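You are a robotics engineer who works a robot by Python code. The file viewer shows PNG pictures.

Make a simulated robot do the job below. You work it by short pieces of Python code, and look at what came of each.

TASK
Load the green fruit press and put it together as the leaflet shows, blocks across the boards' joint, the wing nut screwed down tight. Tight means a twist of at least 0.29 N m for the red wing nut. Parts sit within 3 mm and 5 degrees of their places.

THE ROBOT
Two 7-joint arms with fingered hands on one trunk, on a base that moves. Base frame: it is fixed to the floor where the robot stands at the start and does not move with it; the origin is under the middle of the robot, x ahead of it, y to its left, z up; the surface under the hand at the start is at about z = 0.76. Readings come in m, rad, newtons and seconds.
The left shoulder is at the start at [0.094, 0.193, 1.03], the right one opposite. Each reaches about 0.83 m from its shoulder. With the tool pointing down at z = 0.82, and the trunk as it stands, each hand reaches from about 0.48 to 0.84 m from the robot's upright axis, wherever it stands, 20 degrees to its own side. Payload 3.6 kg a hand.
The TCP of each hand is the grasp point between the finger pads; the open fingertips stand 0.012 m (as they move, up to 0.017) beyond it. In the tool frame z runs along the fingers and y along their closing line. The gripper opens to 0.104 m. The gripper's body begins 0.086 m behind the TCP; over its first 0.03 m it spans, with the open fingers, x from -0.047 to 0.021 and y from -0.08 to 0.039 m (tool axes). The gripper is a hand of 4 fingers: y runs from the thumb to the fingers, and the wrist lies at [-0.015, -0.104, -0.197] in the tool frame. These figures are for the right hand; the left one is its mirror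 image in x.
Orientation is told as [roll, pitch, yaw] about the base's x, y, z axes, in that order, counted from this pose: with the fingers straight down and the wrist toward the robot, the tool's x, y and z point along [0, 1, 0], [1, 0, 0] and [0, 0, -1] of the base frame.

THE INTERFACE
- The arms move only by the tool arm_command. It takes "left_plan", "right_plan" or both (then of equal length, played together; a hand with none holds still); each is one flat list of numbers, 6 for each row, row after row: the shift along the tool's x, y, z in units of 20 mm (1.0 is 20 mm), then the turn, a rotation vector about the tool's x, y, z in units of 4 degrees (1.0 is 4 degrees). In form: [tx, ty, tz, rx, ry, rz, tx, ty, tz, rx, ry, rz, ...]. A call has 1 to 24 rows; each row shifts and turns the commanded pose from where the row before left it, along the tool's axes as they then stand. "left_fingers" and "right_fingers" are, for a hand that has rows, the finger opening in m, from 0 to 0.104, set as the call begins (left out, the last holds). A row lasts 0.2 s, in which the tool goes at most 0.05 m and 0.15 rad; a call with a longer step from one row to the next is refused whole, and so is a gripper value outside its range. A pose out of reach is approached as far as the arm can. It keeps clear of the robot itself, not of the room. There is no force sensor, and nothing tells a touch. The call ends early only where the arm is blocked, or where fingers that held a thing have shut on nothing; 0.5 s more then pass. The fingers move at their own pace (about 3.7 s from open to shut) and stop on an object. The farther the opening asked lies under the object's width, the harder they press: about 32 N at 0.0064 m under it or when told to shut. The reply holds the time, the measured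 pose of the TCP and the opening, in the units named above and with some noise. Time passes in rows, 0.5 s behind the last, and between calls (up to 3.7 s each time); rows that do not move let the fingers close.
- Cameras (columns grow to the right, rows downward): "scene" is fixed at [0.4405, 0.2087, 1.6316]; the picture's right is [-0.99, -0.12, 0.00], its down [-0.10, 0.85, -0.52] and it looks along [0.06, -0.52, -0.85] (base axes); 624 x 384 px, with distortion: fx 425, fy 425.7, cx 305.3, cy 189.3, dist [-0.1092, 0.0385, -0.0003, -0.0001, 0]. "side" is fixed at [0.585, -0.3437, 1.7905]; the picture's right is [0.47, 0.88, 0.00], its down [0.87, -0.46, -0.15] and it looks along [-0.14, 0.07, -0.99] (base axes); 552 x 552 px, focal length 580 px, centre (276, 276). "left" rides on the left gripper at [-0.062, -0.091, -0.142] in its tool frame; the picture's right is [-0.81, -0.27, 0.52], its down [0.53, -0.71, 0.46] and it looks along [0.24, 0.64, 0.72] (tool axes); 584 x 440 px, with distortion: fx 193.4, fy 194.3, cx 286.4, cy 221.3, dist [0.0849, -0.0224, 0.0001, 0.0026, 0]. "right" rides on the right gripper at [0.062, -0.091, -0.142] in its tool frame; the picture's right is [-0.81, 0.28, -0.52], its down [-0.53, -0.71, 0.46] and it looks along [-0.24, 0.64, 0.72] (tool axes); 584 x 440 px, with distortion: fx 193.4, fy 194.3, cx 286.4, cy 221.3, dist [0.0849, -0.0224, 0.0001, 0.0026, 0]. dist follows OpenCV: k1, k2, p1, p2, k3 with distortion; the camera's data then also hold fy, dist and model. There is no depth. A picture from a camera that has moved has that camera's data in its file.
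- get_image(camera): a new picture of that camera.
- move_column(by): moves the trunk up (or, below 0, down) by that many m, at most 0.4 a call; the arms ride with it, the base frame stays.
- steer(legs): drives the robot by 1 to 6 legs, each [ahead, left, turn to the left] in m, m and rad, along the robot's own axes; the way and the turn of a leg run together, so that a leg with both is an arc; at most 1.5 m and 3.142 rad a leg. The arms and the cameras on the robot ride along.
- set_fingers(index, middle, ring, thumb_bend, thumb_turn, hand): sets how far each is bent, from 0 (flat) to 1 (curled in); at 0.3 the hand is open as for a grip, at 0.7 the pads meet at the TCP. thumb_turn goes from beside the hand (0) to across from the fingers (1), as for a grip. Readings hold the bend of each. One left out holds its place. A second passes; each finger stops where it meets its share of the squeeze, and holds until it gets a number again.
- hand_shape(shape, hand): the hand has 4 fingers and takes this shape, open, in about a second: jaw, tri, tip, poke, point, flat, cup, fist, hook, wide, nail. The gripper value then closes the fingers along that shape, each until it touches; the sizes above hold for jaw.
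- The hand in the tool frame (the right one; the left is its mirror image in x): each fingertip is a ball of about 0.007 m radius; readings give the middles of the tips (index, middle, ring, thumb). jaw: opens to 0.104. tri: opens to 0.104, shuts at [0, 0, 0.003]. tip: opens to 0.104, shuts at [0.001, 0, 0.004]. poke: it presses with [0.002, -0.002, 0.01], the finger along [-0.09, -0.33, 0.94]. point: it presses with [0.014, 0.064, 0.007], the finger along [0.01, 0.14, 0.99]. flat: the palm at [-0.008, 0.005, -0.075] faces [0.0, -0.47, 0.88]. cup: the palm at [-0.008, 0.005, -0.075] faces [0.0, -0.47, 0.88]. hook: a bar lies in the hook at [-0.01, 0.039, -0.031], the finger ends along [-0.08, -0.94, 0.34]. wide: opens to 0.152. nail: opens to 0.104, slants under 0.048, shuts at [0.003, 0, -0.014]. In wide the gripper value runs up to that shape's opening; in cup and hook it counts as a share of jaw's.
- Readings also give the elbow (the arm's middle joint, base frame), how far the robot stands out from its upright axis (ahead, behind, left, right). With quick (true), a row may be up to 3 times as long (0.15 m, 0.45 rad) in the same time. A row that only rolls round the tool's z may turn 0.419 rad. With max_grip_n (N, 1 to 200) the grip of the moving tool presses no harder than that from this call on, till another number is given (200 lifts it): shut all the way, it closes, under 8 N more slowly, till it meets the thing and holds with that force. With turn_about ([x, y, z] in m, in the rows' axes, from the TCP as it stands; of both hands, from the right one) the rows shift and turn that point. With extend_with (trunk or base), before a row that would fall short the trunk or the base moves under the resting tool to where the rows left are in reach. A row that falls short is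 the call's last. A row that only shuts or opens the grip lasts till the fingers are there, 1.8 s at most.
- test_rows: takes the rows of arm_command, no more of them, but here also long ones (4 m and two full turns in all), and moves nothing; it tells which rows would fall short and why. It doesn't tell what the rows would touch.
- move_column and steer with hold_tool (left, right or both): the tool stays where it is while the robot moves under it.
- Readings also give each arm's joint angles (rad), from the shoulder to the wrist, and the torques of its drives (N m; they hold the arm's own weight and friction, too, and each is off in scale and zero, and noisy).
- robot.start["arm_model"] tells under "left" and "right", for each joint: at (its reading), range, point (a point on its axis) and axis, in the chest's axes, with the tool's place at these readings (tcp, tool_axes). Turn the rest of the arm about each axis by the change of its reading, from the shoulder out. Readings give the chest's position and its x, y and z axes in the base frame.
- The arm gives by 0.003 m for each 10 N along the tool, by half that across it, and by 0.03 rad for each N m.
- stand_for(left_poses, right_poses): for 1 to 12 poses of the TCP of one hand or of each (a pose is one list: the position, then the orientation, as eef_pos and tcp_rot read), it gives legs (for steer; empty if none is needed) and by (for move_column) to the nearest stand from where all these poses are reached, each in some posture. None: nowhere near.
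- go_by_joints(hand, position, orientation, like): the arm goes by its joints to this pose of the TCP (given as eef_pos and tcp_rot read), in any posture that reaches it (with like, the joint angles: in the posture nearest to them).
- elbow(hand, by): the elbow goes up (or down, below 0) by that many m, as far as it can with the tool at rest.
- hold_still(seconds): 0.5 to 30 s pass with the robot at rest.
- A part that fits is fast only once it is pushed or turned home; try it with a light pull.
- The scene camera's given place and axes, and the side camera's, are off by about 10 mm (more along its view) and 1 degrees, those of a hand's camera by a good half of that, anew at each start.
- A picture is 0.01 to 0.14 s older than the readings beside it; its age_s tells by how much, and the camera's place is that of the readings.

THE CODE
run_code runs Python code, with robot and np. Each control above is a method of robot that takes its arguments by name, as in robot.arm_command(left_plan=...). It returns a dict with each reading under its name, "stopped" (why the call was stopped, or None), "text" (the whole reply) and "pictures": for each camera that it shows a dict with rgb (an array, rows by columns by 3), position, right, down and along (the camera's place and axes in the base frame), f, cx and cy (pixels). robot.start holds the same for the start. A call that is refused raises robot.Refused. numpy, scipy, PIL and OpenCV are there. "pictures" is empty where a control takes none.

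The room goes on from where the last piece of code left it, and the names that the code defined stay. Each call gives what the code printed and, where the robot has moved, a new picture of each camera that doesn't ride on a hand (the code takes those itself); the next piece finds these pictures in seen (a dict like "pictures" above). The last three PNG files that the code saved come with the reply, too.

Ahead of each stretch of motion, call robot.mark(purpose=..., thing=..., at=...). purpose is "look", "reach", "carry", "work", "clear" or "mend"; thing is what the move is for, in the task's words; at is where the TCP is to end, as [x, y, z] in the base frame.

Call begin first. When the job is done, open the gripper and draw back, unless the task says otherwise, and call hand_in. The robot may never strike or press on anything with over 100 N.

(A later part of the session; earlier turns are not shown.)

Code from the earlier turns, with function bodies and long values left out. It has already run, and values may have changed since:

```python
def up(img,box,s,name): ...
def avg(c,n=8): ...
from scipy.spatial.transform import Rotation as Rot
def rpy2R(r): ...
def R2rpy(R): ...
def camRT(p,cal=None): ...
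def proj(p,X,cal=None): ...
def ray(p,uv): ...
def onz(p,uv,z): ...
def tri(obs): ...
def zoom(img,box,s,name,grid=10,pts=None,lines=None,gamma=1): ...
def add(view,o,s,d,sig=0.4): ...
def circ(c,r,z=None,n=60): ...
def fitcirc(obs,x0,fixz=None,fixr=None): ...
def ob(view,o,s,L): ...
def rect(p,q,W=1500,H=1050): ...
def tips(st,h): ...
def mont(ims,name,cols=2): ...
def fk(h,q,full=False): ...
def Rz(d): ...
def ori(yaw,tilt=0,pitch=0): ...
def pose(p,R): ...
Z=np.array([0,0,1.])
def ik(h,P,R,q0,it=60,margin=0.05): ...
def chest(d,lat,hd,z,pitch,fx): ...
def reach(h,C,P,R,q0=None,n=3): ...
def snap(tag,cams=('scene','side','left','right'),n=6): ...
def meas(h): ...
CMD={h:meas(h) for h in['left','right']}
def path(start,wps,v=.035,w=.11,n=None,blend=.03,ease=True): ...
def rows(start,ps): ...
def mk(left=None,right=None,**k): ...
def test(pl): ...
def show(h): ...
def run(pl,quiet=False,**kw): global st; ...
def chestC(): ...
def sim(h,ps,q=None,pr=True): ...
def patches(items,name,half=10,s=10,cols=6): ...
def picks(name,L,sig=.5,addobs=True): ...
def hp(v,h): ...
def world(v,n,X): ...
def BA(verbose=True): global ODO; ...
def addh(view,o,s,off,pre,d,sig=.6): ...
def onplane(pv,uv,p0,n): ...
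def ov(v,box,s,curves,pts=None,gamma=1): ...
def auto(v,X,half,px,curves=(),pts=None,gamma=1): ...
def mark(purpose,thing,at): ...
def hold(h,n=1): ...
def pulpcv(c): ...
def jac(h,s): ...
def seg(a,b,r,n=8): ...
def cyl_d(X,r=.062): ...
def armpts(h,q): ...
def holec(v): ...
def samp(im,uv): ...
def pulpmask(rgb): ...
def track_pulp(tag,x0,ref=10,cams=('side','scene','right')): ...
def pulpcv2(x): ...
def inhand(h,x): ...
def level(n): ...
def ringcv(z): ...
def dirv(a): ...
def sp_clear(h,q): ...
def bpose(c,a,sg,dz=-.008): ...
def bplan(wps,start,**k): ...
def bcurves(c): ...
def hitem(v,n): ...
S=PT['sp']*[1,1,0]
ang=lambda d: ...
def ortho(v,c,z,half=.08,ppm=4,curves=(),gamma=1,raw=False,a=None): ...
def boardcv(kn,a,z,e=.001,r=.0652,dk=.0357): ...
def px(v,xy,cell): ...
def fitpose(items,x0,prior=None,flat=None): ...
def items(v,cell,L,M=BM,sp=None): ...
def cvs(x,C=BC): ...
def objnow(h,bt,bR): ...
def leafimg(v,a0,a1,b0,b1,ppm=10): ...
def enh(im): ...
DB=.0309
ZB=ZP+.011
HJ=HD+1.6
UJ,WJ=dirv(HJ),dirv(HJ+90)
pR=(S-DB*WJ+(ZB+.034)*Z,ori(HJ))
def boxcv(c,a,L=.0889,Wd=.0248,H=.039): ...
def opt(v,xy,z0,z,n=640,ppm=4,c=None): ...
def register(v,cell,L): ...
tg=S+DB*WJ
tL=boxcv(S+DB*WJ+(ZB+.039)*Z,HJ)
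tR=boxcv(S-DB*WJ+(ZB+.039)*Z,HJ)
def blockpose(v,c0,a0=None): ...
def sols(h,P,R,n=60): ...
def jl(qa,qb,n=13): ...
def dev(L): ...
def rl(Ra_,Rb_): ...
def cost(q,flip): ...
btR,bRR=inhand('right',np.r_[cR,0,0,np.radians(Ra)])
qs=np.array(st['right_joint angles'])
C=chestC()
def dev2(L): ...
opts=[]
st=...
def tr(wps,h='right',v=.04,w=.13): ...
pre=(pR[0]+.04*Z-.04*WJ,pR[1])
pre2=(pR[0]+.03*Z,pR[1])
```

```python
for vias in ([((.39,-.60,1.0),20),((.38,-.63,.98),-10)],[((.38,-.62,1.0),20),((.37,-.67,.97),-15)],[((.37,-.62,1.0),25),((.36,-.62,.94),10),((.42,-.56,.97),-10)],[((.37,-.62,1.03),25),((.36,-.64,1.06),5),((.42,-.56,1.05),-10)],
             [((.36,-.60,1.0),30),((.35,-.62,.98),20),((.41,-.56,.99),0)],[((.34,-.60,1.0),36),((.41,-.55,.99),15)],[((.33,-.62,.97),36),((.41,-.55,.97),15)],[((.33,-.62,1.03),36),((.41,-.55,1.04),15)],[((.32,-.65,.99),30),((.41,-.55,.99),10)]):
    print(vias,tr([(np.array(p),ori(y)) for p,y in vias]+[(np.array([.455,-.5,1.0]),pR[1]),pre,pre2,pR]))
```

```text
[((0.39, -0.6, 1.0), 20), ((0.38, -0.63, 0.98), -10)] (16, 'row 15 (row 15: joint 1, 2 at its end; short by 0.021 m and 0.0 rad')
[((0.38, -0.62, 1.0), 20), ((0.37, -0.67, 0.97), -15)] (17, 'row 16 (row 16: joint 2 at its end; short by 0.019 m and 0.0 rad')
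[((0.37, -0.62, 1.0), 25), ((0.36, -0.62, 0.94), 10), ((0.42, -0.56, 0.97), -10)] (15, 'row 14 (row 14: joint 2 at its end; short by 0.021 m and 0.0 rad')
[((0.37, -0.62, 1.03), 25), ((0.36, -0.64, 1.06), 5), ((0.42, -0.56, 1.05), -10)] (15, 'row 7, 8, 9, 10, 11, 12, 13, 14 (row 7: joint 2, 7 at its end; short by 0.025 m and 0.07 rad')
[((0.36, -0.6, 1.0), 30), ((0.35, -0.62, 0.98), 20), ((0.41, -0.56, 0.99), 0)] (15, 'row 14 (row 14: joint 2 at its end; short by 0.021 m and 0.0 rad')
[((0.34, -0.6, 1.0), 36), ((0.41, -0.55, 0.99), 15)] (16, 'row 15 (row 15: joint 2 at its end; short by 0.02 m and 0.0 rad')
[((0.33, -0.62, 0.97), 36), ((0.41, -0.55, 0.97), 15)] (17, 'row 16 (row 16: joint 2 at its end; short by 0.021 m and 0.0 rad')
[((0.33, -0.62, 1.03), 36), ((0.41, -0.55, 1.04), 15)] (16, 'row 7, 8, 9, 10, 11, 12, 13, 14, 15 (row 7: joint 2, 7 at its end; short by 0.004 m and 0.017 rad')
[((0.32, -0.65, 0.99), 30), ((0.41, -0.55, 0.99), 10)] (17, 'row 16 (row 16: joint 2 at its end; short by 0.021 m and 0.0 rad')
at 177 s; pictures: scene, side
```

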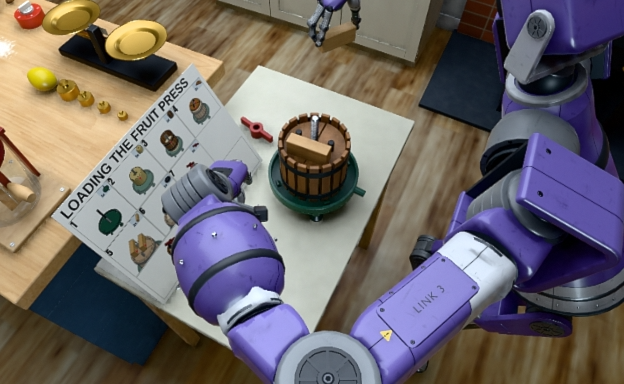

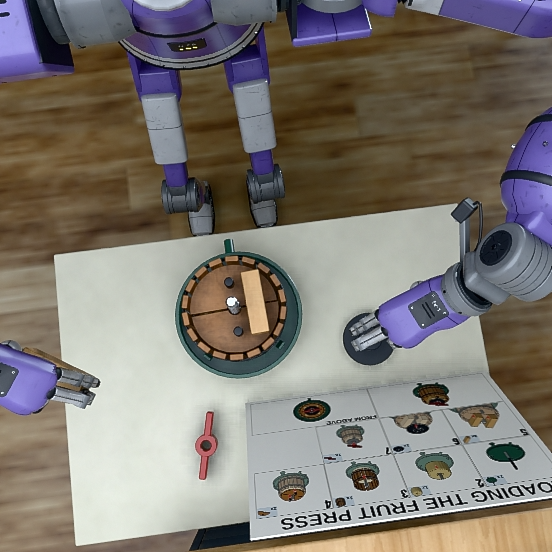

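```python
for P1,y1 in ((np.array([.41,-.55,1.0]),8),(np.array([.40,-.58,1.0]),5),(np.array([.39,-.61,1.0]),0)):
  print(P1,y1,tr([(P1+[-.005,0,0],ori(25)),(P1,ori(y1)),(np.array([.455,-.5,1.0]),pR[1]),pre]))
  q1_,e=ik('right',C[1].T@(P1-C[0]),C[1].T@ori(y1),[0,2.1,.35,2.4,1.2,-.6,.9]); print(' q1',q1_.round(2),round(e,4))
  for Pe in (np.array([.455,-.45,1.01]),np.array([.45,-.50,1.0])):
    for seed in ([1.2,.6,-.6,2.4,.8,-2.,1.2],[1.6,.7,-1.,2.4,.85,-1.9,1.3],[2.0,.85,-1.45,2.4,1.,-1.6,1.5],[2.6,.8,-2.1,2.4,1.,-1.2,1.7]):
        qe,e=ik('right',C[1].T@(Pe-C[0]),C[1].T@pR[1],seed)
        L=jl(q1_,qe,21); tl=np.degrees(np.arccos(-max(x[1][2,2] for x in L)))
        print('   ',Pe,qe.round(2),round(e,4),'dev %.3f %.3f sink %.3f tilt %d'%(dev(L)[0],dev2(L),dev(L)[1],tl))
```

```text
[ 0.41 -0.55  1.  ] 8 (12, 'every row is in reach')
 q1 [ 0.01  2.09  0.31  2.37  1.27 -0.57  0.82] 0.0001
    [ 0.455 -0.45   1.01 ] [ 1.51  0.65 -0.91  2.39  0.79 -1.96  1.23] 0.0 dev 0.089 0.130 sink 0.042 tilt 10
    [ 0.455 -0.45   1.01 ] [ 1.59  0.7  -1.01  2.39  0.84 -1.89  1.3 ] 0.0001 dev 0.086 0.126 sink 0.039 tilt 12
    [ 0.455 -0.45   1.01 ] [ 2.01  0.81 -1.46  2.39  0.98 -1.62  1.51] 0.0002 dev 0.075 0.110 sink 0.026 tilt 19
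    [ 0.455 -0.45   1.01 ] [ 2.59  0.72 -2.08  2.39  1.09 -1.23  1.74] 0.0 dev 0.060 0.085 sink 0.006 tilt 33
    [ 0.45 -0.5   1.  ] [ 1.28  0.72 -0.65  2.39  0.73 -1.93  0.99] 0.0001 dev 0.096 0.122 sink 0.037 tilt 4
    [ 0.45 -0.5   1.  ] [ 1.53  0.89 -0.95  2.39  0.86 -1.74  1.18] 0.0001 dev 0.090 0.114 sink 0.032 tilt 8
    [ 0.45 -0.5   1.  ] [ 1.98  0.99 -1.46  2.39  0.96 -1.5   1.37] 0.0001 dev 0.084 0.105 sink 0.026 tilt 14
    [ 0.45 -0.5   1.  ] [ 2.6   0.9  -2.16  2.39  1.03 -1.16  1.59] 0.0 dev 0.070 0.086 sink 0.015 tilt 27
[ 0.4  -0.58  1.  ] 5 (11, 'every row is in reach')
 q1 [ 0.13  2.01  0.2   2.35  1.31 -0.61  0.71] 0.0005
    [ 0.455 -0.45   1.01 ] [ 1.51  0.65 -0.91  2.39  0.79 -1.96  1.23] 0.0 dev 0.057 0.105 sink 0.045 tilt 11
    [ 0.455 -0.45   1.01 ] [ 1.59  0.7  -1.01  2.39  0.84 -1.89  1.3 ] 0.0001 dev 0.055 0.101 sink 0.042 tilt 12
    [ 0.455 -0.45   1.01 ] [ 2.01  0.81 -1.46  2.39  0.98 -1.62  1.51] 0.0002 dev 0.045 0.083 sink 0.029 tilt 19
    [ 0.455 -0.45   1.01 ] [ 2.59  0.72 -2.08  2.39  1.09 -1.23  1.74] 0.0 dev 0.039 0.063 sink 0.011 tilt 32
    [ 0.45 -0.5   1.  ] [ 1.28  0.72 -0.65  2.39  0.73 -1.93  0.99] 0.0001 dev 0.062 0.098 sink 0.040 tilt 4
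    [ 0.45 -0.5   1.  ] [ 1.53  0.89 -0.95  2.39  0.86 -1.74  1.18] 0.0001 dev 0.057 0.091 sink 0.035 tilt 8
    [ 0.45 -0.5   1.  ] [ 1.98  0.99 -1.46  2.39  0.96 -1.5   1.37] 0.0001 dev 0.051 0.080 sink 0.029 tilt 14
    [ 0.45 -0.5   1.  ] [ 2.6   0.9  -2.16  2.39  1.03 -1.16  1.59] 0.0 dev 0.039 0.059 sink 0.019 tilt 26
[ 0.39 -0.61  1.  ] 0 (13, 'every row is in reach')
 q1 [ 0.27  1.91  0.08  2.32  1.33 -0.69  0.67] 0.0001
    [ 0.455 -0.45   1.01 ] [ 1.51  0.65 -0.91  2.39  0.79 -1.96  1.23] 0.0 dev 0.049 0.083 sink 0.047 tilt 11
    [ 0.455 -0.45   1.01 ] [ 1.59  0.7  -1.01  2.39  0.84 -1.89  1.3 ] 0.0001 dev 0.047 0.079 sink 0.044 tilt 12
    [ 0.455 -0.45   1.01 ] [ 2.01  0.81 -1.46  2.39  0.98 -1.62  1.51] 0.0002 dev 0.036 0.060 sink 0.031 tilt 19
    [ 0.455 -0.45   1.01 ] [ 2.59  0.72 -2.08  2.39  1.09 -1.23  1.74] 0.0 dev 0.039 0.072 sink 0.015 tilt 30
    [ 0.45 -0.5   1.  ] [ 1.28  0.72 -0.65  2.39  0.73 -1.93  0.99] 0.0001 dev 0.042 0.077 sink 0.042 tilt 5
    [ 0.45 -0.5   1.  ] [ 1.53  0.89 -0.95  2.39  0.86 -1.74  1.18] 0.0001 dev 0.037 0.070 sink 0.037 tilt 8
    [ 0.45 -0.5   1.  ] [ 1.98  0.99 -1.46  2.39  0.96 -1.5   1.37] 0.0001 dev 0.032 0.058 sink 0.031 tilt 14
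    [ 0.45 -0.5   1.  ] [ 2.6   0.9  -2.16  2.39  1.03 -1.16  1.59] 0.0 dev 0.038 0.061 sink 0.022 tilt 25
at 177 s; pictures: scene, side
```

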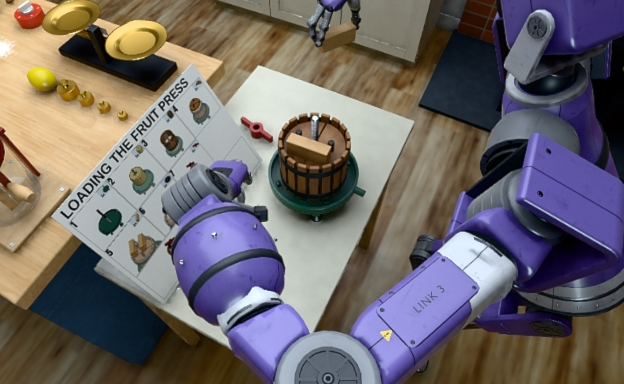

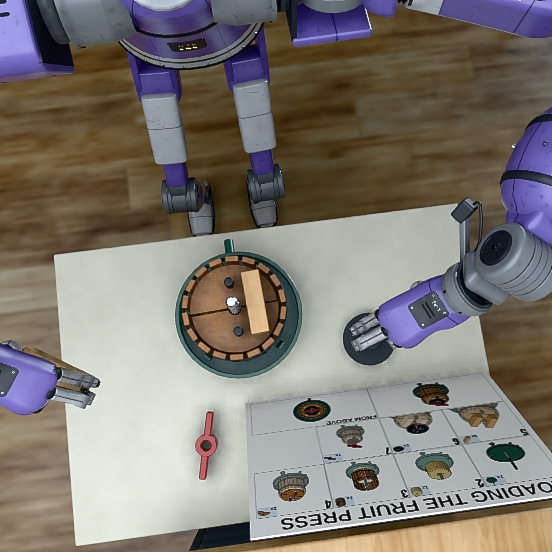

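```python
def gbj(h,Pe,Re,seeds):
    global st
    C=chestC(); qs=np.array(st[h+'_joint angles'])
    for seed in seeds:
        qe,e=ik(h,C[1].T@(Pe-C[0]),C[1].T@Re,seed)
        if h=='right':
            L=jl(qs,qe,21); print(qe.round(2),round(e,4),'dev %.3f %.3f sink %.3f'%(dev(L)[0],dev2(L),dev(L)[1]))
        try:
            st=robot.go_by_joints(hand=h,position=Pe.tolist(),orientation=[float(x) for x in R2rpy(Re)],like=qe.tolist())
            print(st['stopped'],st['t']); CMD[h]=(Pe,Re) if not st['stopped'] else meas(h); show(h); return True
        except robot.Refused as e: print('refused',e)
    return False
ok=gbj('right',np.array([.48,-.455,1.005]),pR[1],[[2.7,.65,-2.2,2.3,1.04,-1.1,1.78]])
if not ok:
    P1=np.array([.40,-.58,1.0])
    run(mk(right=[(P1+[-.005,0,0],ori(25)),(P1,ori(5))],v=.025,w=.09))
```

```text
[ 2.68  0.64 -2.21  2.3   1.1  -1.09  1.75] 0.0 dev 0.142 0.183 sink 0.000
refused it found no way there; nothing moved
t 179.2 chest [0.1253, -0.2325, 1.1946]
right pos [ 0.3998 -0.5795  0.9996] err mm [-0.2  0.5 -0.4] rot err deg [0.11 0.07 0.04] w 0.091 bend [0.34, 0.38, 1.0, 0.35, 0.98]
   tips [[0.0095, 0.0526, 0.0048], [-0.0094, 0.0489, 0.0031], [-0.0247, -0.0045, -0.0654], [-0.0011, -0.052, 0.0029]]
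   q [0.157, 2.56, -0.124, 2.344, 0.216, -0.084, 2.044] tau [9.81, 6.88, 3.92, -4.24, -0.05, -0.17, 0.04] elbow [0.1169, -0.6208, 1.4248]
at 179 s; pictures: scene, side
```

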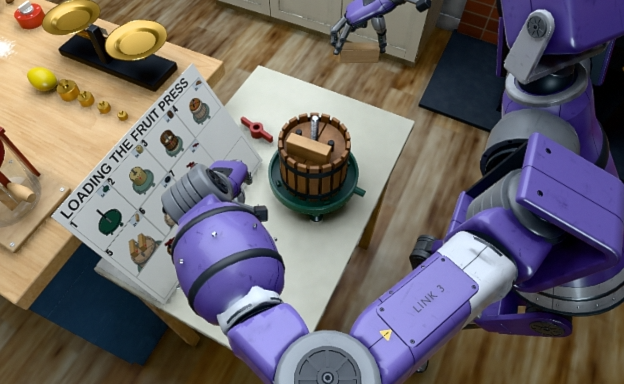

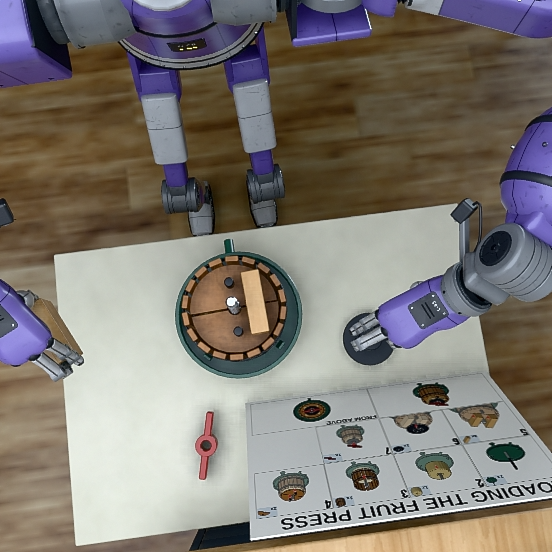

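```python
qs=np.array(st['right_joint angles']); C=chestC()
for Pe in (np.array([.455,-.45,1.01]),np.array([.48,-.455,1.005])):
    for seed in ([1.2,.6,-.6,2.4,.8,-2.,1.2],[1.6,.7,-1.,2.4,.85,-1.9,1.3],[2.0,.85,-1.45,2.4,1.,-1.6,1.5],[2.6,.8,-2.1,2.4,1.,-1.2,1.7]):
        qe,e=ik('right',C[1].T@(Pe-C[0]),C[1].T@pR[1],seed)
        L=jl(qs,qe,21); tl=np.degrees(np.arccos(-max(x[1][2,2] for x in L)))
        print('   ',Pe,qe.round(2),round(e,4),'dev %.3f %.3f sink %.3f tilt %d'%(dev(L)[0],dev2(L),dev(L)[1],tl))
for Pe in (pR[0]+.10*Z+.01*WJ,pR[0]+.06*Z-.01*WJ):
    for seed in ([1.6,.7,-1.,2.4,.85,-1.9,1.3],[2.0,.85,-1.45,2.4,1.,-1.6,1.5],[2.6,.8,-2.1,2.4,1.,-1.2,1.7],[-.3,2.5,.8,2.2,1.,-1.,1.8]):
        qe,e=ik('right',C[1].T@(Pe-C[0]),C[1].T@pR[1],seed)
        L=jl(qs,qe,21); tl=np.degrees(np.arccos(-max(x[1][2,2] for x in L)))
        print('   ',Pe,qe.round(2),round(e,4),'dev %.3f %.3f sink %.3f tilt %d'%(dev(L)[0],dev2(L),dev(L)[1],tl))
```

```text
[ 0.455 -0.45   1.01 ] [ 1.51  0.65 -0.92  2.39  0.79 -1.96  1.23] 0.0 dev 0.133 0.185 sink 0.021 tilt 25
    [ 0.455 -0.45   1.01 ] [ 1.59  0.7  -1.01  2.39  0.84 -1.89  1.3 ] 0.0001 dev 0.133 0.184 sink 0.019 tilt 24
    [ 0.455 -0.45   1.01 ] [ 2.01  0.81 -1.46  2.39  0.98 -1.62  1.51] 0.0002 dev 0.133 0.179 sink 0.009 tilt 27
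    [ 0.455 -0.45   1.01 ] [ 2.59  0.72 -2.08  2.39  1.09 -1.23  1.74] 0.0 dev 0.121 0.158 sink 0.000 tilt 41
    [ 0.48  -0.455  1.005] [ 1.44  0.58 -0.84  2.3   0.7  -1.96  1.11] 0.0002 dev 0.147 0.198 sink 0.028 tilt 26
    [ 0.48  -0.455  1.005] [ 1.6   0.68 -1.03  2.3   0.81 -1.84  1.24] 0.0 dev 0.146 0.197 sink 0.025 tilt 25
    [ 0.48  -0.455  1.005] [ 2.    0.78 -1.47  2.3   0.96 -1.58  1.46] 0.0 dev 0.144 0.191 sink 0.017 tilt 27
    [ 0.48  -0.455  1.005] [ 2.56  0.69 -2.08  2.3   1.08 -1.19  1.7 ] 0.0 dev 0.127 0.166 sink 0.001 tilt 41
    [ 0.4756 -0.3689  1.057 ] [ 1.91  0.43 -1.2   2.26  1.   -1.96  1.55] 0.0003 dev 0.145 0.216 sink 0.000 tilt 31
    [ 0.4756 -0.3689  1.057 ] [ 2.12  0.48 -1.39  2.26  1.12 -1.78  1.65] 0.0 dev 0.142 0.208 sink 0.000 tilt 35
    [ 0.4756 -0.3689  1.057 ] [ 2.64  0.45 -1.91  2.26  1.31 -1.31  1.83] 0.0 dev 0.126 0.178 sink 0.000 tilt 50
    [ 0.4756 -0.3689  1.057 ] [-0.78  2.52  1.49  2.32  1.19 -1.46  1.7 ] 0.024 dev 0.062 0.080 sink 0.000 tilt 11
    [ 0.4694 -0.3879  1.017 ] [ 1.74  0.5  -1.17  2.32  0.85 -1.96  1.47] 0.0 dev 0.136 0.206 sink 0.029 tilt 27
    [ 0.4694 -0.3879  1.017 ] [ 2.04  0.56 -1.46  2.32  1.   -1.73  1.65] 0.0002 dev 0.131 0.196 sink 0.014 tilt 32
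    [ 0.4694 -0.3879  1.017 ] [ 2.57  0.49 -1.98  2.32  1.16 -1.29  1.88] 0.0005 dev 0.117 0.167 sink 0.000 tilt 47
    [ 0.4694 -0.3879  1.017 ] [-1.    2.52  1.57  2.34  1.03 -1.59  1.68] 0.0101 dev 0.055 0.084 sink 0.009 tilt 11
at 179 s; pictures: none, as the robot has not moved
```

```python
st=robot.elbow(hand='right',by=-.13); print(st['stopped'],st['t']); show('right')
ok=gbj('right',np.array([.465,-.45,1.012]),pR[1],[[1.7,.73,-1.13,2.37,.88,-1.82,1.35],[2.0,.85,-1.45,2.4,1.,-1.6,1.5]])
if ok:
    snap(56)
    x=objnow('right',btR,bRR); bb=boxcv(x[:3],np.degrees(x[5]))
    mont([auto(v+'56',x[:3],.08,520,bb) for v in ('right','left','side','scene')],'a.png')
    print(tr([pre,pre2,pR]))
```

```text
None 181.2
right pos [ 0.4001 -0.5791  0.9996] err mm [ 0.1  0.9 -0.4] rot err deg [0.11 0.07 0.16] w 0.0902 bend [0.35, 0.38, 1.0, 0.35, 0.99]
   tips [[0.0073, 0.0514, 0.0047], [-0.0094, 0.0489, 0.0031], [-0.0247, -0.0045, -0.0654], [-0.0011, -0.052, 0.0029]]
   q [0.117, 1.988, 0.213, 2.342, 1.323, -0.627, 0.696] tau [7.75, 9.61, 6.28, -2.86, -0.32, 0.76, 0.08] elbow [0.0497, -0.7122, 1.2986]
[ 1.71  0.73 -1.12  2.35  0.88 -1.81  1.34] 0.0001 dev 0.052 0.099 sink 0.039
refused it found no way there; nothing moved
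[ 2.01  0.79 -1.45  2.35  0.98 -1.61  1.49] 0.0 dev 0.045 0.085 sink 0.029
refused it found no way there; nothing moved
at 181 s; pictures: scene, side
```

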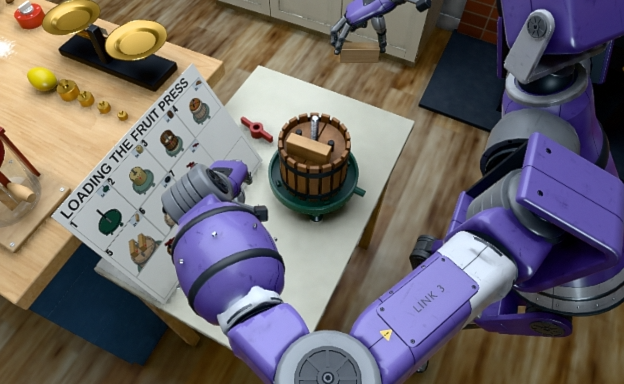

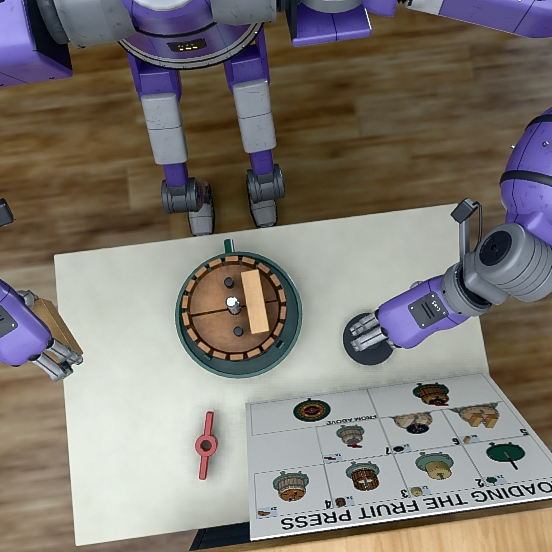

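```python
print(st['right_tcp_rot'],R2rpy(CMD['right'][1]))
C=chestC()
def nullpath(q,dz,n=400,step=.01):
    P,R=fk('right',q); out=[]; prev=None
    for k in range(n):
        p,r,pts,axs=fk('right',q,True); J=np.r_[np.cross(axs,p-pts).T,.2*axs.T]
        nv=np.linalg.svd(J)[2][-1]
        if prev is None:
            if (fk('right',q+1e-3*nv,True)[2][3]-pts[3])@C[1][2]*dz<0: nv=-nv
        elif nv@prev<0: nv=-nv
        prev=nv; q=q+step*nv
        p,r,pts,axs=fk('right',q,True); e=np.r_[P-p,.2*Rot.from_matrix(R@r.T).as_rotvec()]; q=q+np.linalg.pinv(J,1e-4)@e
        out.append(q)
    return out
for d in ([0,0,0],[-.01,-.02,0],[-.02,-.03,0],[-.02,-.05,0]):
    P=CMD['right'][0]+d; q,e=ik('right',C[1].T@(P-C[0]),C[1].T@CMD['right'][1],st['right_joint angles'])
    print(P)
    for q_ in nullpath(q,-1,300)[::40]: print('   ',q_.round(2),armpts('right',q_)[3].round(3))
print(tr([(np.array([.455,-.5,1.0]),pR[1]),pre,pre2,pR]))
```

```text
[0.002, 0.001, 0.09] [0.     0.     0.0873]
[ 0.4  -0.58  1.  ]
    [ 0.12  1.98  0.22  2.34  1.32 -0.64  0.7 ] [ 0.048 -0.71   1.299]
    [-0.06  1.82  0.47  2.34  1.31 -0.81  0.63] [ 0.039 -0.723  1.251]
    [-0.31  1.75  0.76  2.34  1.3  -0.9   0.59] [ 0.037 -0.728  1.225]
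    [-0.57  1.71  1.05  2.34  1.29 -0.96  0.57] [ 0.037 -0.729  1.209]
    [-0.84  1.7   1.34  2.34  1.29 -1.    0.56] [ 0.037 -0.73   1.197]
    [-1.12  1.7   1.63  2.34  1.28 -1.03  0.55] [ 0.037 -0.73   1.187]
    [-1.39  1.7   1.92  2.34  1.28 -1.07  0.54] [ 0.038 -0.73   1.176]
    [-1.66  1.72  2.21  2.34  1.27 -1.12  0.52] [ 0.039 -0.729  1.163]
[ 0.39 -0.6   1.  ]
    [ 0.24  1.9   0.1   2.32  1.39 -0.67  0.55] [ 0.025 -0.713  1.282]
    [ 0.08  1.73  0.35  2.32  1.36 -0.85  0.5 ] [ 0.018 -0.724  1.232]
    [-0.17  1.67  0.64  2.32  1.35 -0.92  0.48] [ 0.017 -0.726  1.211]
    [-0.44  1.65  0.93  2.32  1.34 -0.96  0.47] [ 0.017 -0.726  1.201]
    [-0.72  1.64  1.22  2.32  1.34 -0.98  0.46] [ 0.017 -0.727  1.194]
    [-1.    1.63  1.5   2.32  1.34 -1.    0.45] [ 0.017 -0.727  1.189]
    [-1.28  1.63  1.79  2.32  1.33 -1.02  0.45] [ 0.017 -0.727  1.184]
    [-1.55  1.64  2.08  2.32  1.33 -1.04  0.44] [ 0.018 -0.727  1.178]
[ 0.38 -0.61  1.  ]
    [ 0.39  1.84 -0.02  2.32  1.42 -0.71  0.46] [ 0.008 -0.714  1.266]
    [ 0.29  1.64  0.18  2.32  1.38 -0.93  0.41] [ 0.002 -0.723  1.207]
    [ 0.02  1.6   0.47  2.32  1.37 -0.97  0.4 ] [ 0.002 -0.723  1.195]
    [-0.26  1.59  0.76  2.32  1.37 -0.98  0.4 ] [ 0.002 -0.724  1.191]
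    [-0.54  1.59  1.04  2.32  1.37 -0.99  0.4 ] [ 0.002 -0.724  1.19 ]
    [-0.82  1.58  1.33  2.32  1.37 -0.99  0.4 ] [ 0.002 -0.724  1.188]
    [-1.1   1.58  1.61  2.32  1.37 -1.    0.4 ] [ 0.002 -0.724  1.187]
    [-1.38  1.58  1.89  2.32  1.37 -1.    0.39] [ 0.002 -0.724  1.186]
[ 0.38 -0.63  1.  ]
    [ 0.46  1.82 -0.1   2.26  1.49 -0.71  0.35] [ 0.002 -0.714  1.261]
    [ 0.65  1.61 -0.16  2.26  1.43 -0.94  0.31] [-0.004 -0.722  1.2  ]
    [ 0.94  1.59 -0.44  2.26  1.42 -0.97  0.31] [-0.004 -0.722  1.191]
    [ 1.22  1.58 -0.72  2.26  1.42 -0.97  0.31] [-0.004 -0.722  1.189]
    [ 1.5   1.58 -1.    2.26  1.42 -0.98  0.31] [-0.004 -0.722  1.188]
    [ 1.79  1.58 -1.28  2.26  1.42 -0.98  0.31] [-0.004 -0.722  1.188]
    [ 2.07  1.58 -1.56  2.26  1.42 -0.98  0.3 ] [-0.004 -0.722  1.187]
    [ 2.35  1.58 -1.85  2.26  1.42 -0.98  0.3 ] [-0.004 -0.722  1.187]
(9, 'row 8 (row 8: joint 2 at its end; short by 0.022 m and 0.0 rad')
at 181 s; pictures: scene, side
```

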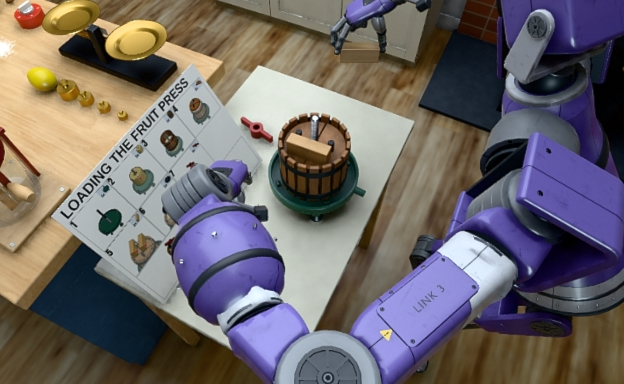

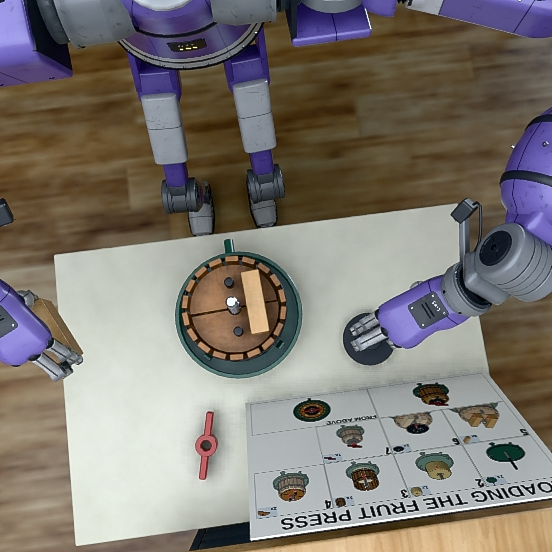

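```python
run(mk(right=[(np.array([.372,-.628,.995]),ori(5))],v=.025))
q=np.array(st['right_joint angles']); C=chestC()
NP=nullpath(q,-1,300)
for q_ in NP[::40]: print('   ',q_.round(2),armpts('right',q_)[3].round(3))
if NP[-1][0]>1.5:
    qt=min(NP,key=lambda q_:abs(q_[0]-1.35)); by=float(armpts('right',qt)[3][2]-armpts('right',q)[3][2]); print(by)
    st=robot.elbow(hand='right',by=by); print(st['stopped'],st['t']); show('right')
    print(tr([(np.array([.455,-.5,1.0]),pR[1]),pre,pre2,pR]))
```

```text
t 182.4 chest [0.1258, -0.2334, 1.1941]
right pos [ 0.3721 -0.6272  0.9955] err mm [0.1 0.8 0.5] rot err deg [ 0.24 -0.15 -0.01] w 0.0908 bend [0.34, 0.38, 1.0, 0.35, 0.99]
   tips [[0.0093, 0.052, 0.0051], [-0.0094, 0.0489, 0.0031], [-0.0247, -0.0045, -0.0654], [-0.0011, -0.052, 0.0029]]
   q [0.548, 1.833, -0.206, 2.292, 1.475, -0.684, 0.356] tau [6.21, 12.19, 8.25, -2.01, -0.07, 0.67, -0.01] elbow [-0.0054, -0.711, 1.263]
    [ 0.55  1.83 -0.21  2.29  1.47 -0.69  0.36] [-0.005 -0.713  1.261]
    [ 0.81  1.67 -0.38  2.29  1.43 -0.86  0.33] [-0.011 -0.72   1.214]
    [ 1.1   1.63 -0.64  2.29  1.42 -0.91  0.32] [-0.012 -0.721  1.2  ]
    [ 1.39  1.61 -0.92  2.29  1.41 -0.93  0.31] [-0.012 -0.721  1.194]
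    [ 1.68  1.61 -1.19  2.29  1.41 -0.95  0.31] [-0.012 -0.721  1.19 ]
    [ 1.96  1.61 -1.47  2.29  1.41 -0.96  0.31] [-0.012 -0.721  1.187]
    [ 2.25  1.61 -1.75  2.29  1.4  -0.97  0.3 ] [-0.012 -0.721  1.184]
    [ 2.53  1.61 -2.03  2.29  1.4  -0.98  0.3 ] [-0.012 -0.721  1.18 ]
-0.06787191430386708
None 183.8
right pos [ 0.3722 -0.6276  0.9959] err mm [0.2 0.4 0.9] rot err deg [0.06 0.01 0.1 ] w 0.0902 bend [0.35, 0.38, 1.0, 0.35, 0.98]
   tips [[0.0082, 0.0513, 0.0052], [-0.0094, 0.0489, 0.0031], [-0.0247, -0.0045, -0.0654], [-0.0002, -0.0516, 0.0031]]
   q [1.1, 1.628, -0.632, 2.29, 1.421, -0.918, 0.316] tau [6.32, 9.22, 8.08, -1.42, -0.14, 0.78, -0.02] elbow [-0.0138, -0.7215, 1.2027]
(10, 'every row is in reach')
at 184 s; pictures: scene, side
```

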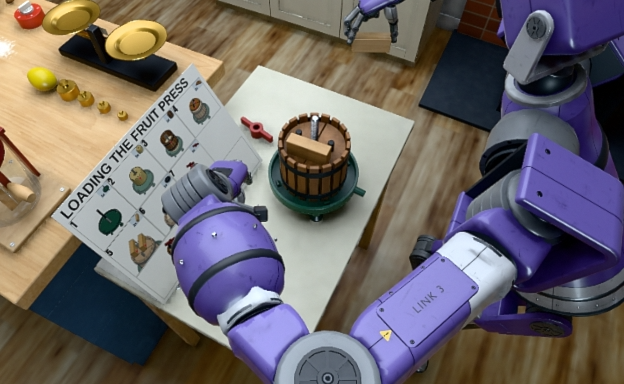

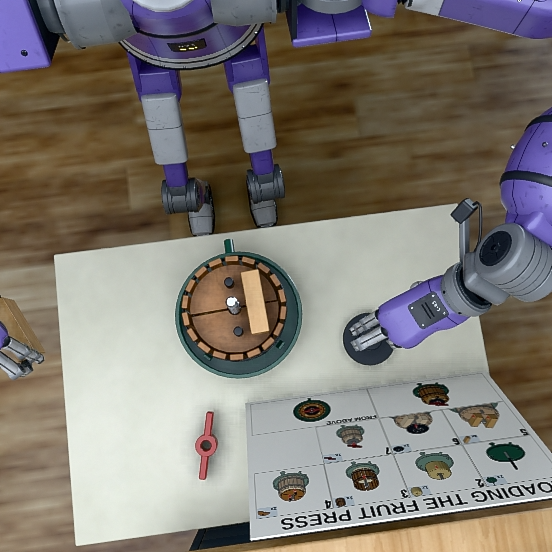

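```python
mark('carry','block',pR[0])
pl=mk(right=[(np.array([.445,-.48,.997]),pR[1]),pre,(pR[0]+.032*Z-.002*WJ,pR[1],.02),(pR[0]+.008*Z-.001*WJ,pR[1],.012)]); r=test(pl)
if 'every row' in r['text']:
    run(pl)
    snap(57)
    x=objnow('right',btR,bRR); bb=boxcv(x[:3],np.degrees(x[5]))
    ref=[circ(S+s*.0357*UJ,.0062,.9492) for s in (1,-1)]+[circ(S,.0075,1.008)]
    mont([auto(v+'57',np.r_[S[:2],.96]-.012*WJ,.08,640,bb+tL+ref) for v in ('right','left','side','scene')],'a.png')
```

```text
12 rows: every row is in reach
right fingertips at the last pose, as now bent (base frame): [[0.523, -0.386, 0.96], [0.516, -0.403, 0.961], [0.46, -0.401, 1.03], [0.423, -0.363, 0.962]]
t 186.6 chest [0.1255, -0.2325, 1.1933]
right pos [ 0.4731 -0.3798  0.9641] err mm [ 0.9 -0.4 -0.9] rot err deg [ 0.04 -0.07  0.22] w 0.0902 bend [0.35, 0.38, 1.0, 0.35, 0.98]
   tips [[0.0082, 0.0513, 0.0052], [-0.0094, 0.0489, 0.0031], [-0.0247, -0.0045, -0.0654], [-0.0002, -0.0516, 0.0031]]
   q [1.792, 0.525, -1.417, 2.304, 0.773, -1.787, 1.588] tau [13.0, -0.4, 7.03, 0.21, -0.76, 0.18, -0.09] elbow [0.292, -0.6366, 1.1192]
object off U,W [  1.5 -32.2] z 0.9685 yaw-HD 1.7
right57 origin [172 158] scale 3.6364
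left57 origin [268  41] scale 5.7143
side57 origin [169 251] scale 5.7143
scene57 origin [279  91] scale 8.4211
at 187 s; pictures: scene, side, a.png
```

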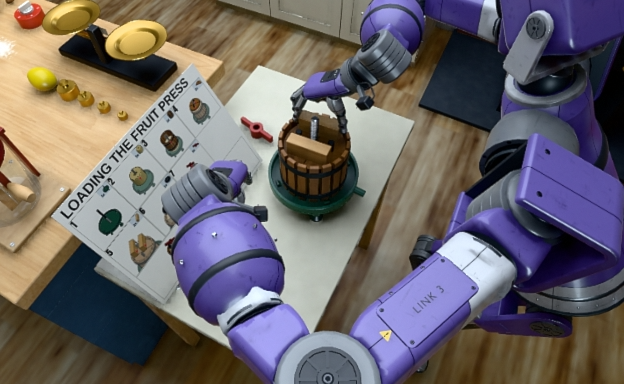

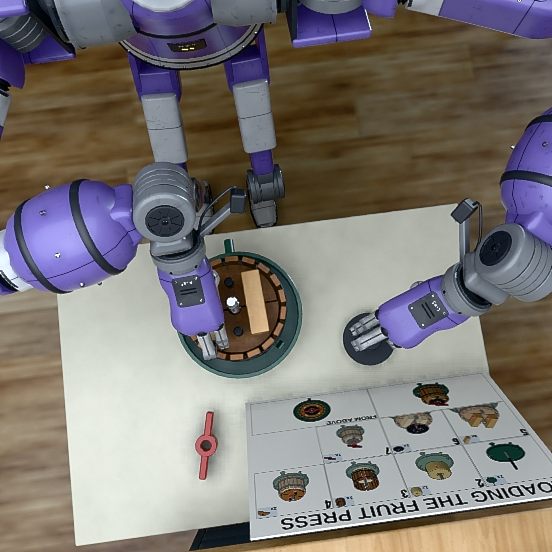

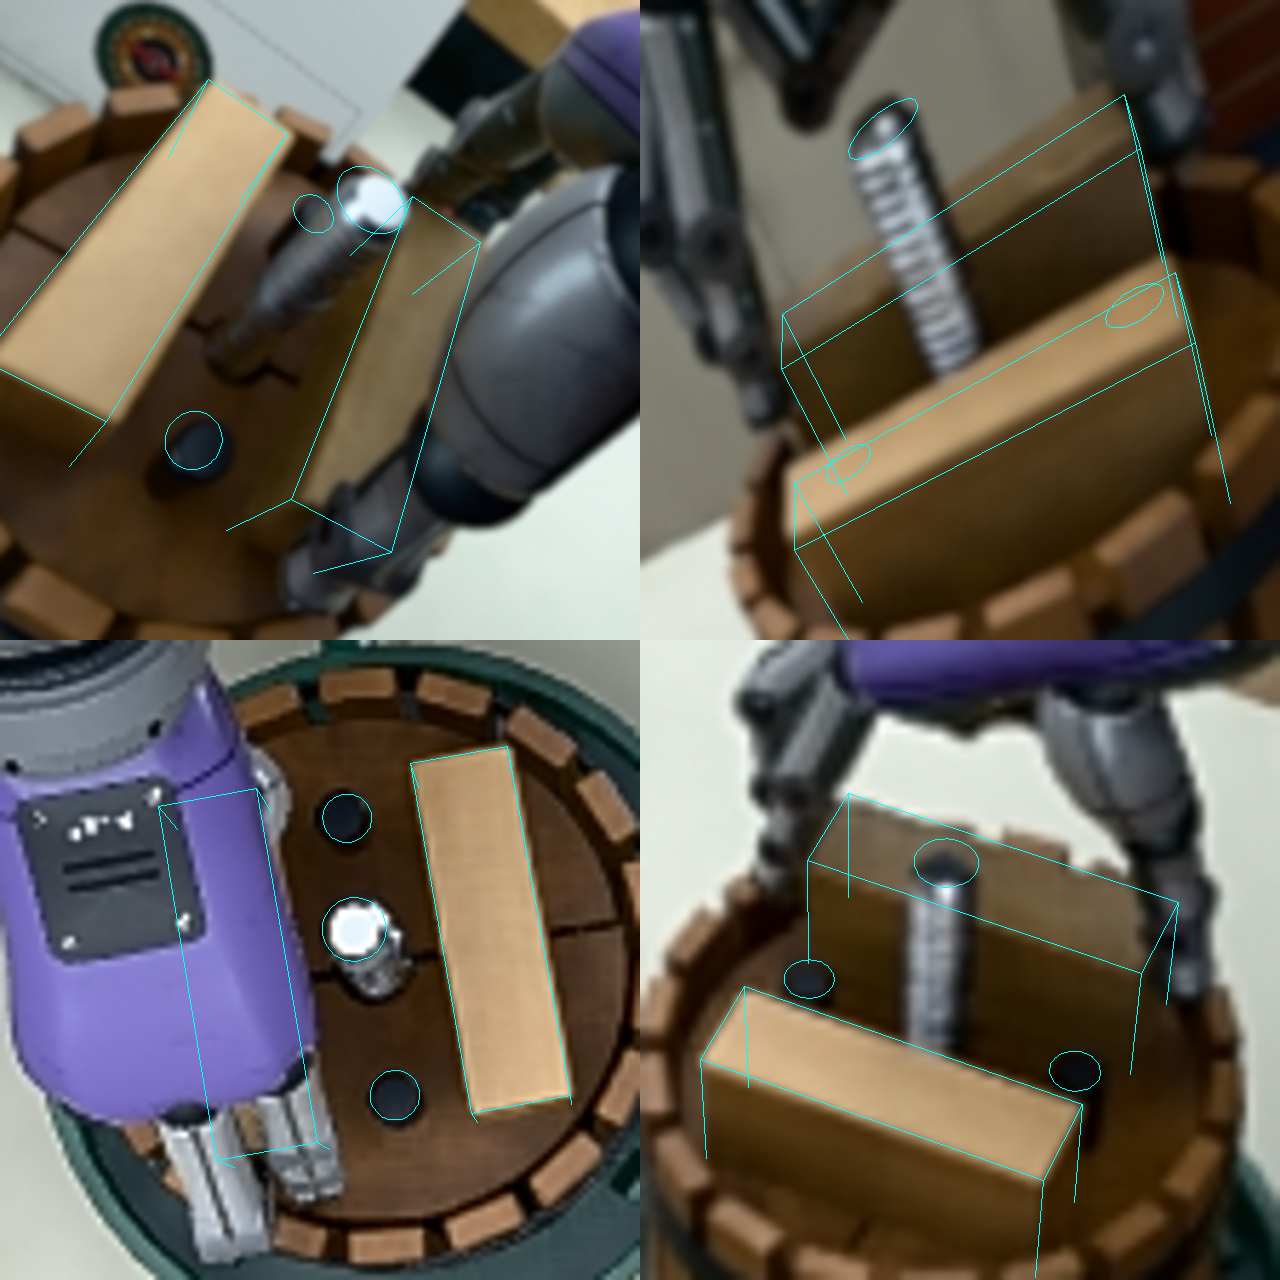

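```python
tgR=S-DB*WJ
bt_=boxcv(np.r_[tgR[:2],x[2]],HJ)[:1]
mont([ortho(v,np.r_[S[:2],0],x[2],.06,5,bb[:1],a=HJ,gamma=.7) for v in ('scene57','right57')]+[ortho(v,np.r_[S[:2],0],.962,.06,5,tL[:1]+ref,a=HJ,gamma=.7) for v in ('scene57','right57')],'a.png')
```

```text
at 187 s; pictures: a.png
```

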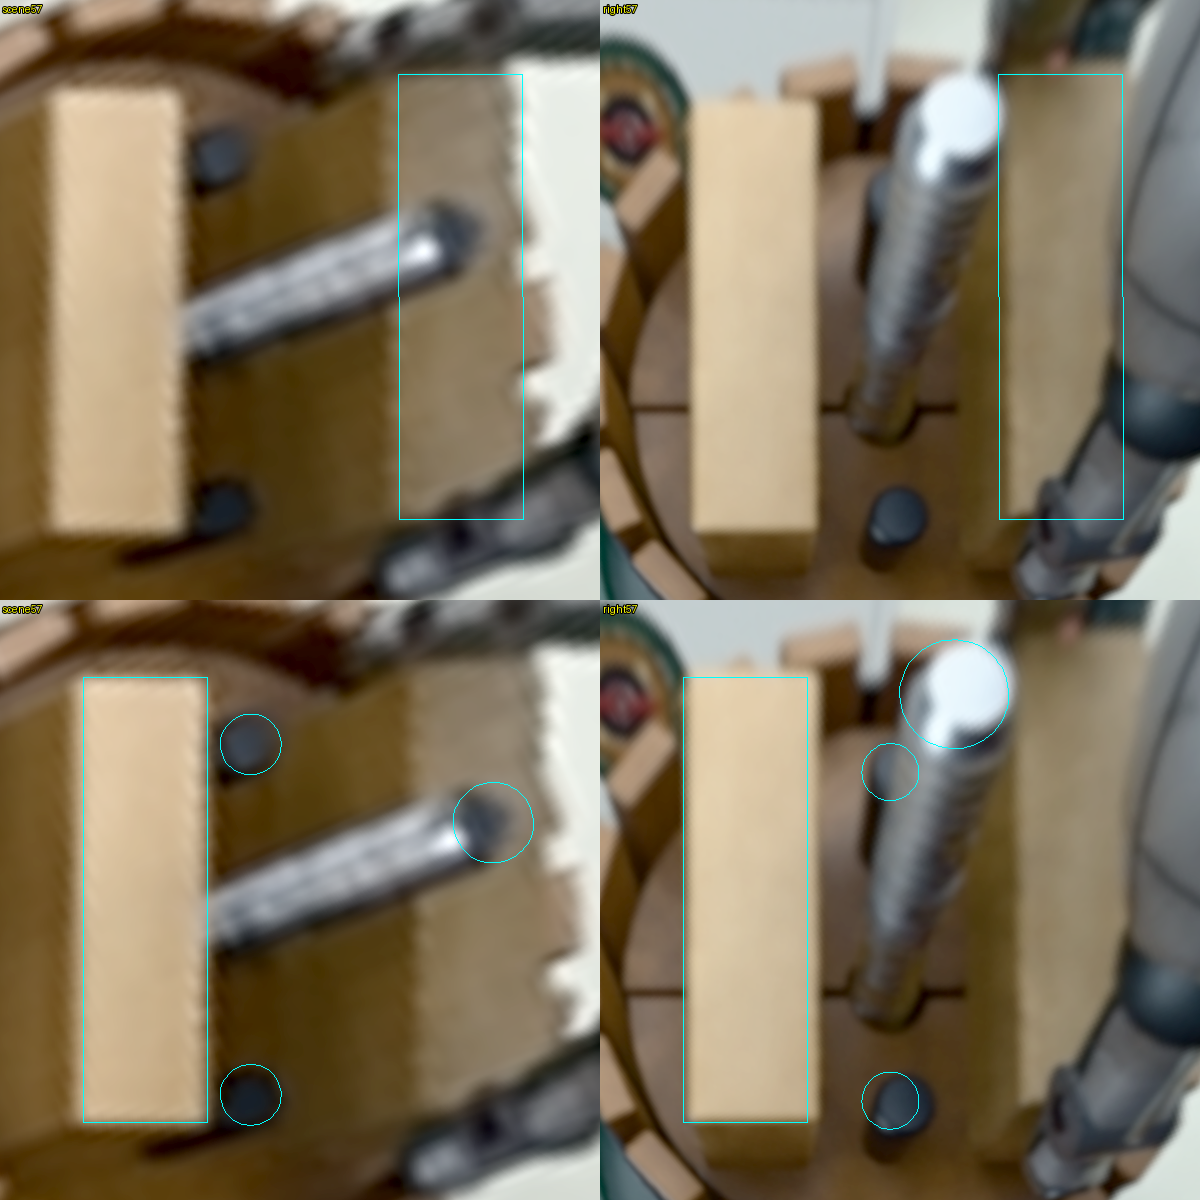

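```python
m0=meas('right')[0]; c=CMD['right'][0]
RR=ori(HJ-.6); d=-.001*UJ+.0002*WJ
run({'right':[(c+d-.003*Z,RR),(c+d-.006*Z,RR),(c+d-.0078*Z,RR)]})
dm=meas('right')[0]-m0; print('moved',1e3*dm@UJ,1e3*dm@WJ,1e3*dm[2])
snap(58)
x=objnow('right',btR,bRR)
mont([ortho(v,np.r_[S[:2],0],.962,.06,5,tL[:1]+tR[:1]+ref[:2],a=HJ,gamma=.7) for v in ('scene58','right58')],'a.png')
```

```text
t 187.5 chest [0.1253, -0.2325, 1.1934]
right pos [ 0.4709 -0.3791  0.9584] err mm [-0.4 -0.2  1.2] rot err deg [-0.   -0.18 -0.15] w 0.0902 bend [0.35, 0.38, 1.0, 0.35, 0.98]
   tips [[0.0082, 0.0513, 0.0052], [-0.0094, 0.0489, 0.0031], [-0.0247, -0.0045, -0.0654], [-0.0002, -0.0516, 0.0031]]
   q [1.777, 0.52, -1.429, 2.304, 0.749, -1.796, 1.609] tau [11.82, 0.74, 6.36, 0.5, -0.51, 0.23, -0.04] elbow [0.2931, -0.6371, 1.1161]
moved -2.3086081103226808 -0.01812713304814019 -5.699999999999927
object off U,W [ -0.8 -32.3] z 0.9628 yaw-HD 0.8
at 188 s; pictures: scene, side, a.png
```

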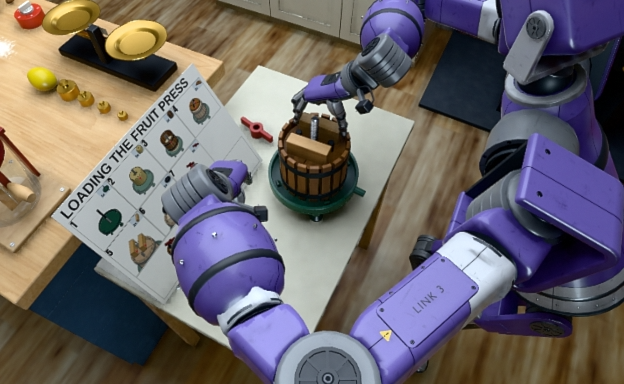

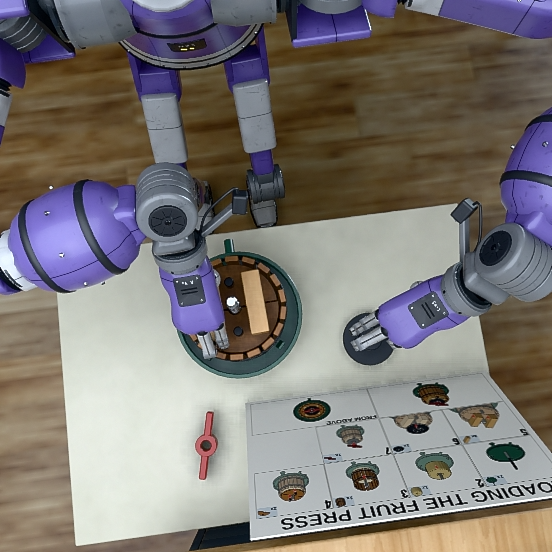

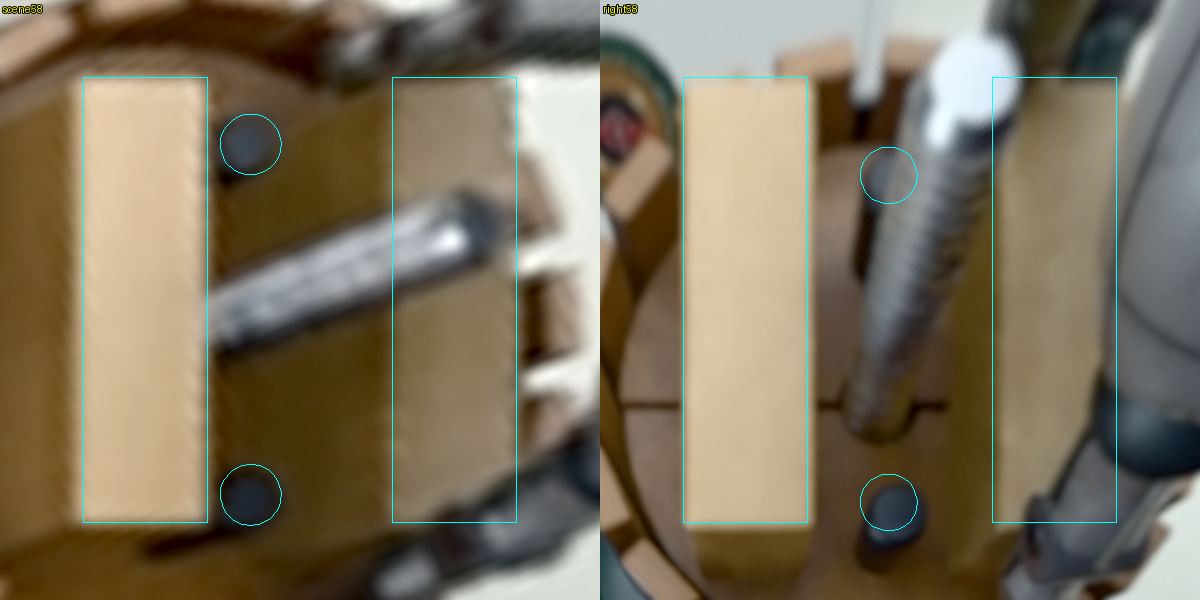

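```python
hr=(np.array([.53,-.555,.97]),ori(66))
PC=np.array([.6219,-.169,0.]); YL=-88
mark('clear','block',hr[0])
run(hold('right',1),right_fingers=.102)
c=CMD['right'][0]
T=tips(st,'right'); print(np.c_[(T-S)@UJ,(T-S)@WJ,T[:,2]])
uu=(T-S)@UJ+.001
if min(uu[0],uu[1])>.0535 and uu[3]<-.0535:
    wr=[(c+.035*Z,RR,.015),(c+.04*Z-.06*WJ+.03*UJ,ori(0)),hr]
    wl=[(PC+.86*Z,ori(YL)),(PC+.803*Z,ori(YL),.02)]
    pl=mk(right=wr,left=wl); r=test(pl)
    if 'every row' in r['text']:
        run(pl,left_fingers=.06)
        snap(59)
        b2=blockpose('side59',tgR); b2s=blockpose('scene59',tgR); blockpose('side59',tg)
        pc=[circ(PC,.0456,.7645),circ(PC,.019,.7807),circ(PC,.009,.7807),circ(PC,.019,.7645)]
        mont([ortho('side59',np.r_[S[:2],0],ZB+.039,.09,3,tL+tR),ortho('scene59',np.r_[S[:2],0],ZB+.039,.09,3,tL+tR),auto('left59',PC+.775*Z,.07,540,pc,tips(st,'left'),.6),auto('side59',PC+.775*Z,.07,540,pc,tips(st,'left'),.6)],'a.png')
```

```text
t 191.9 chest [0.1254, -0.2325, 1.1934]
right pos [ 0.4707 -0.3785  0.9562] err mm [-0.6  0.4 -1. ] rot err deg [-0.07 -0.04 -0.15] w 0.0978 bend [0.31, 0.31, 0.96, 0.34, 0.98]
   tips [[0.009, 0.0582, 0.0028], [-0.008, 0.0585, 0.0039], [-0.0253, -0.0068, -0.0561], [-0.0003, -0.0585, 0.0029]]
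   q [1.777, 0.52, -1.431, 2.304, 0.75, -1.794, 1.607] tau [12.81, -0.68, 7.1, -0.28, -0.64, 0.09, -0.08] elbow [0.2936, -0.6356, 1.1151]
[[ 0.0566 -0.0233  0.9534]
 [ 0.0567 -0.0403  0.9524]
 [-0.0089 -0.0567  1.0123]
 [-0.0602 -0.0311  0.9532]]
18 rows: every row is in reach
left fingertips at the last pose, as now bent (base frame): [[0.616, -0.224, 0.799], [0.634, -0.225, 0.799], [0.647, -0.16, 0.859], [0.621, -0.11, 0.801]]
right fingertips at the last pose, as now bent (base frame): [[0.545, -0.498, 0.967], [0.561, -0.505, 0.966], [0.55, -0.571, 1.027], [0.506, -0.609, 0.968]]
t 195.9 chest [0.1258, -0.2331, 1.1937]
left pos [ 0.6219 -0.1681  0.8025] err mm [-0.   0.9 -0.5] rot err deg [0.05 0.12 0.22] w 0.0613 bend [0.47, 0.47, 0.95, 0.46, 1.0]
   tips [[-0.0092, 0.0367, 0.0048], [0.0089, 0.0365, 0.0044], [0.0248, -0.0068, -0.0552], [0.0002, -0.0378, 0.0034]]
   q [1.852, 1.033, -1.918, 1.576, 2.096, -0.609, -1.042] tau [9.97, 2.32, 6.86, 0.62, 0.45, 0.33, -0.08] elbow [0.4597, 0.1209, 1.1441]
right pos [ 0.53   -0.5541  0.9696] err mm [-0.   0.9 -0.4] rot err deg [ 0.2   0.16 -0.11] w 0.0978 bend [0.31, 0.31, 0.95, 0.34, 0.97]
   tips [[0.009, 0.0582, 0.0028], [-0.008, 0.0585, 0.0039], [-0.0241, -0.0074, -0.0554], [-0.0003, -0.0585, 0.0029]]
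   q [1.759, 0.827, -1.196, 1.457, 1.885, -1.319, -0.946] tau [15.68, 1.36, 8.0, 0.6, 0.44, 0.45, 0.06] elbow [0.2172, -0.6948, 1.1349]
side59 {'U': -4.0, 'W': -0.9, 'yaw': -0.3, 'L': 89.5, 'wd': 25.3}
scene59 {'U': -3.8, 'W': -0.2, 'yaw': -0.0, 'L': 89.0, 'wd': 25.0}
side59 {'U': -0.1, 'W': 0.4, 'yaw': 0.0, 'L': 89.4, 'wd': 25.4}
left59 origin [226 197] scale 3.913
side59 origin [330 298] scale 6.75
at 196 s; pictures: scene, side, a.png
```

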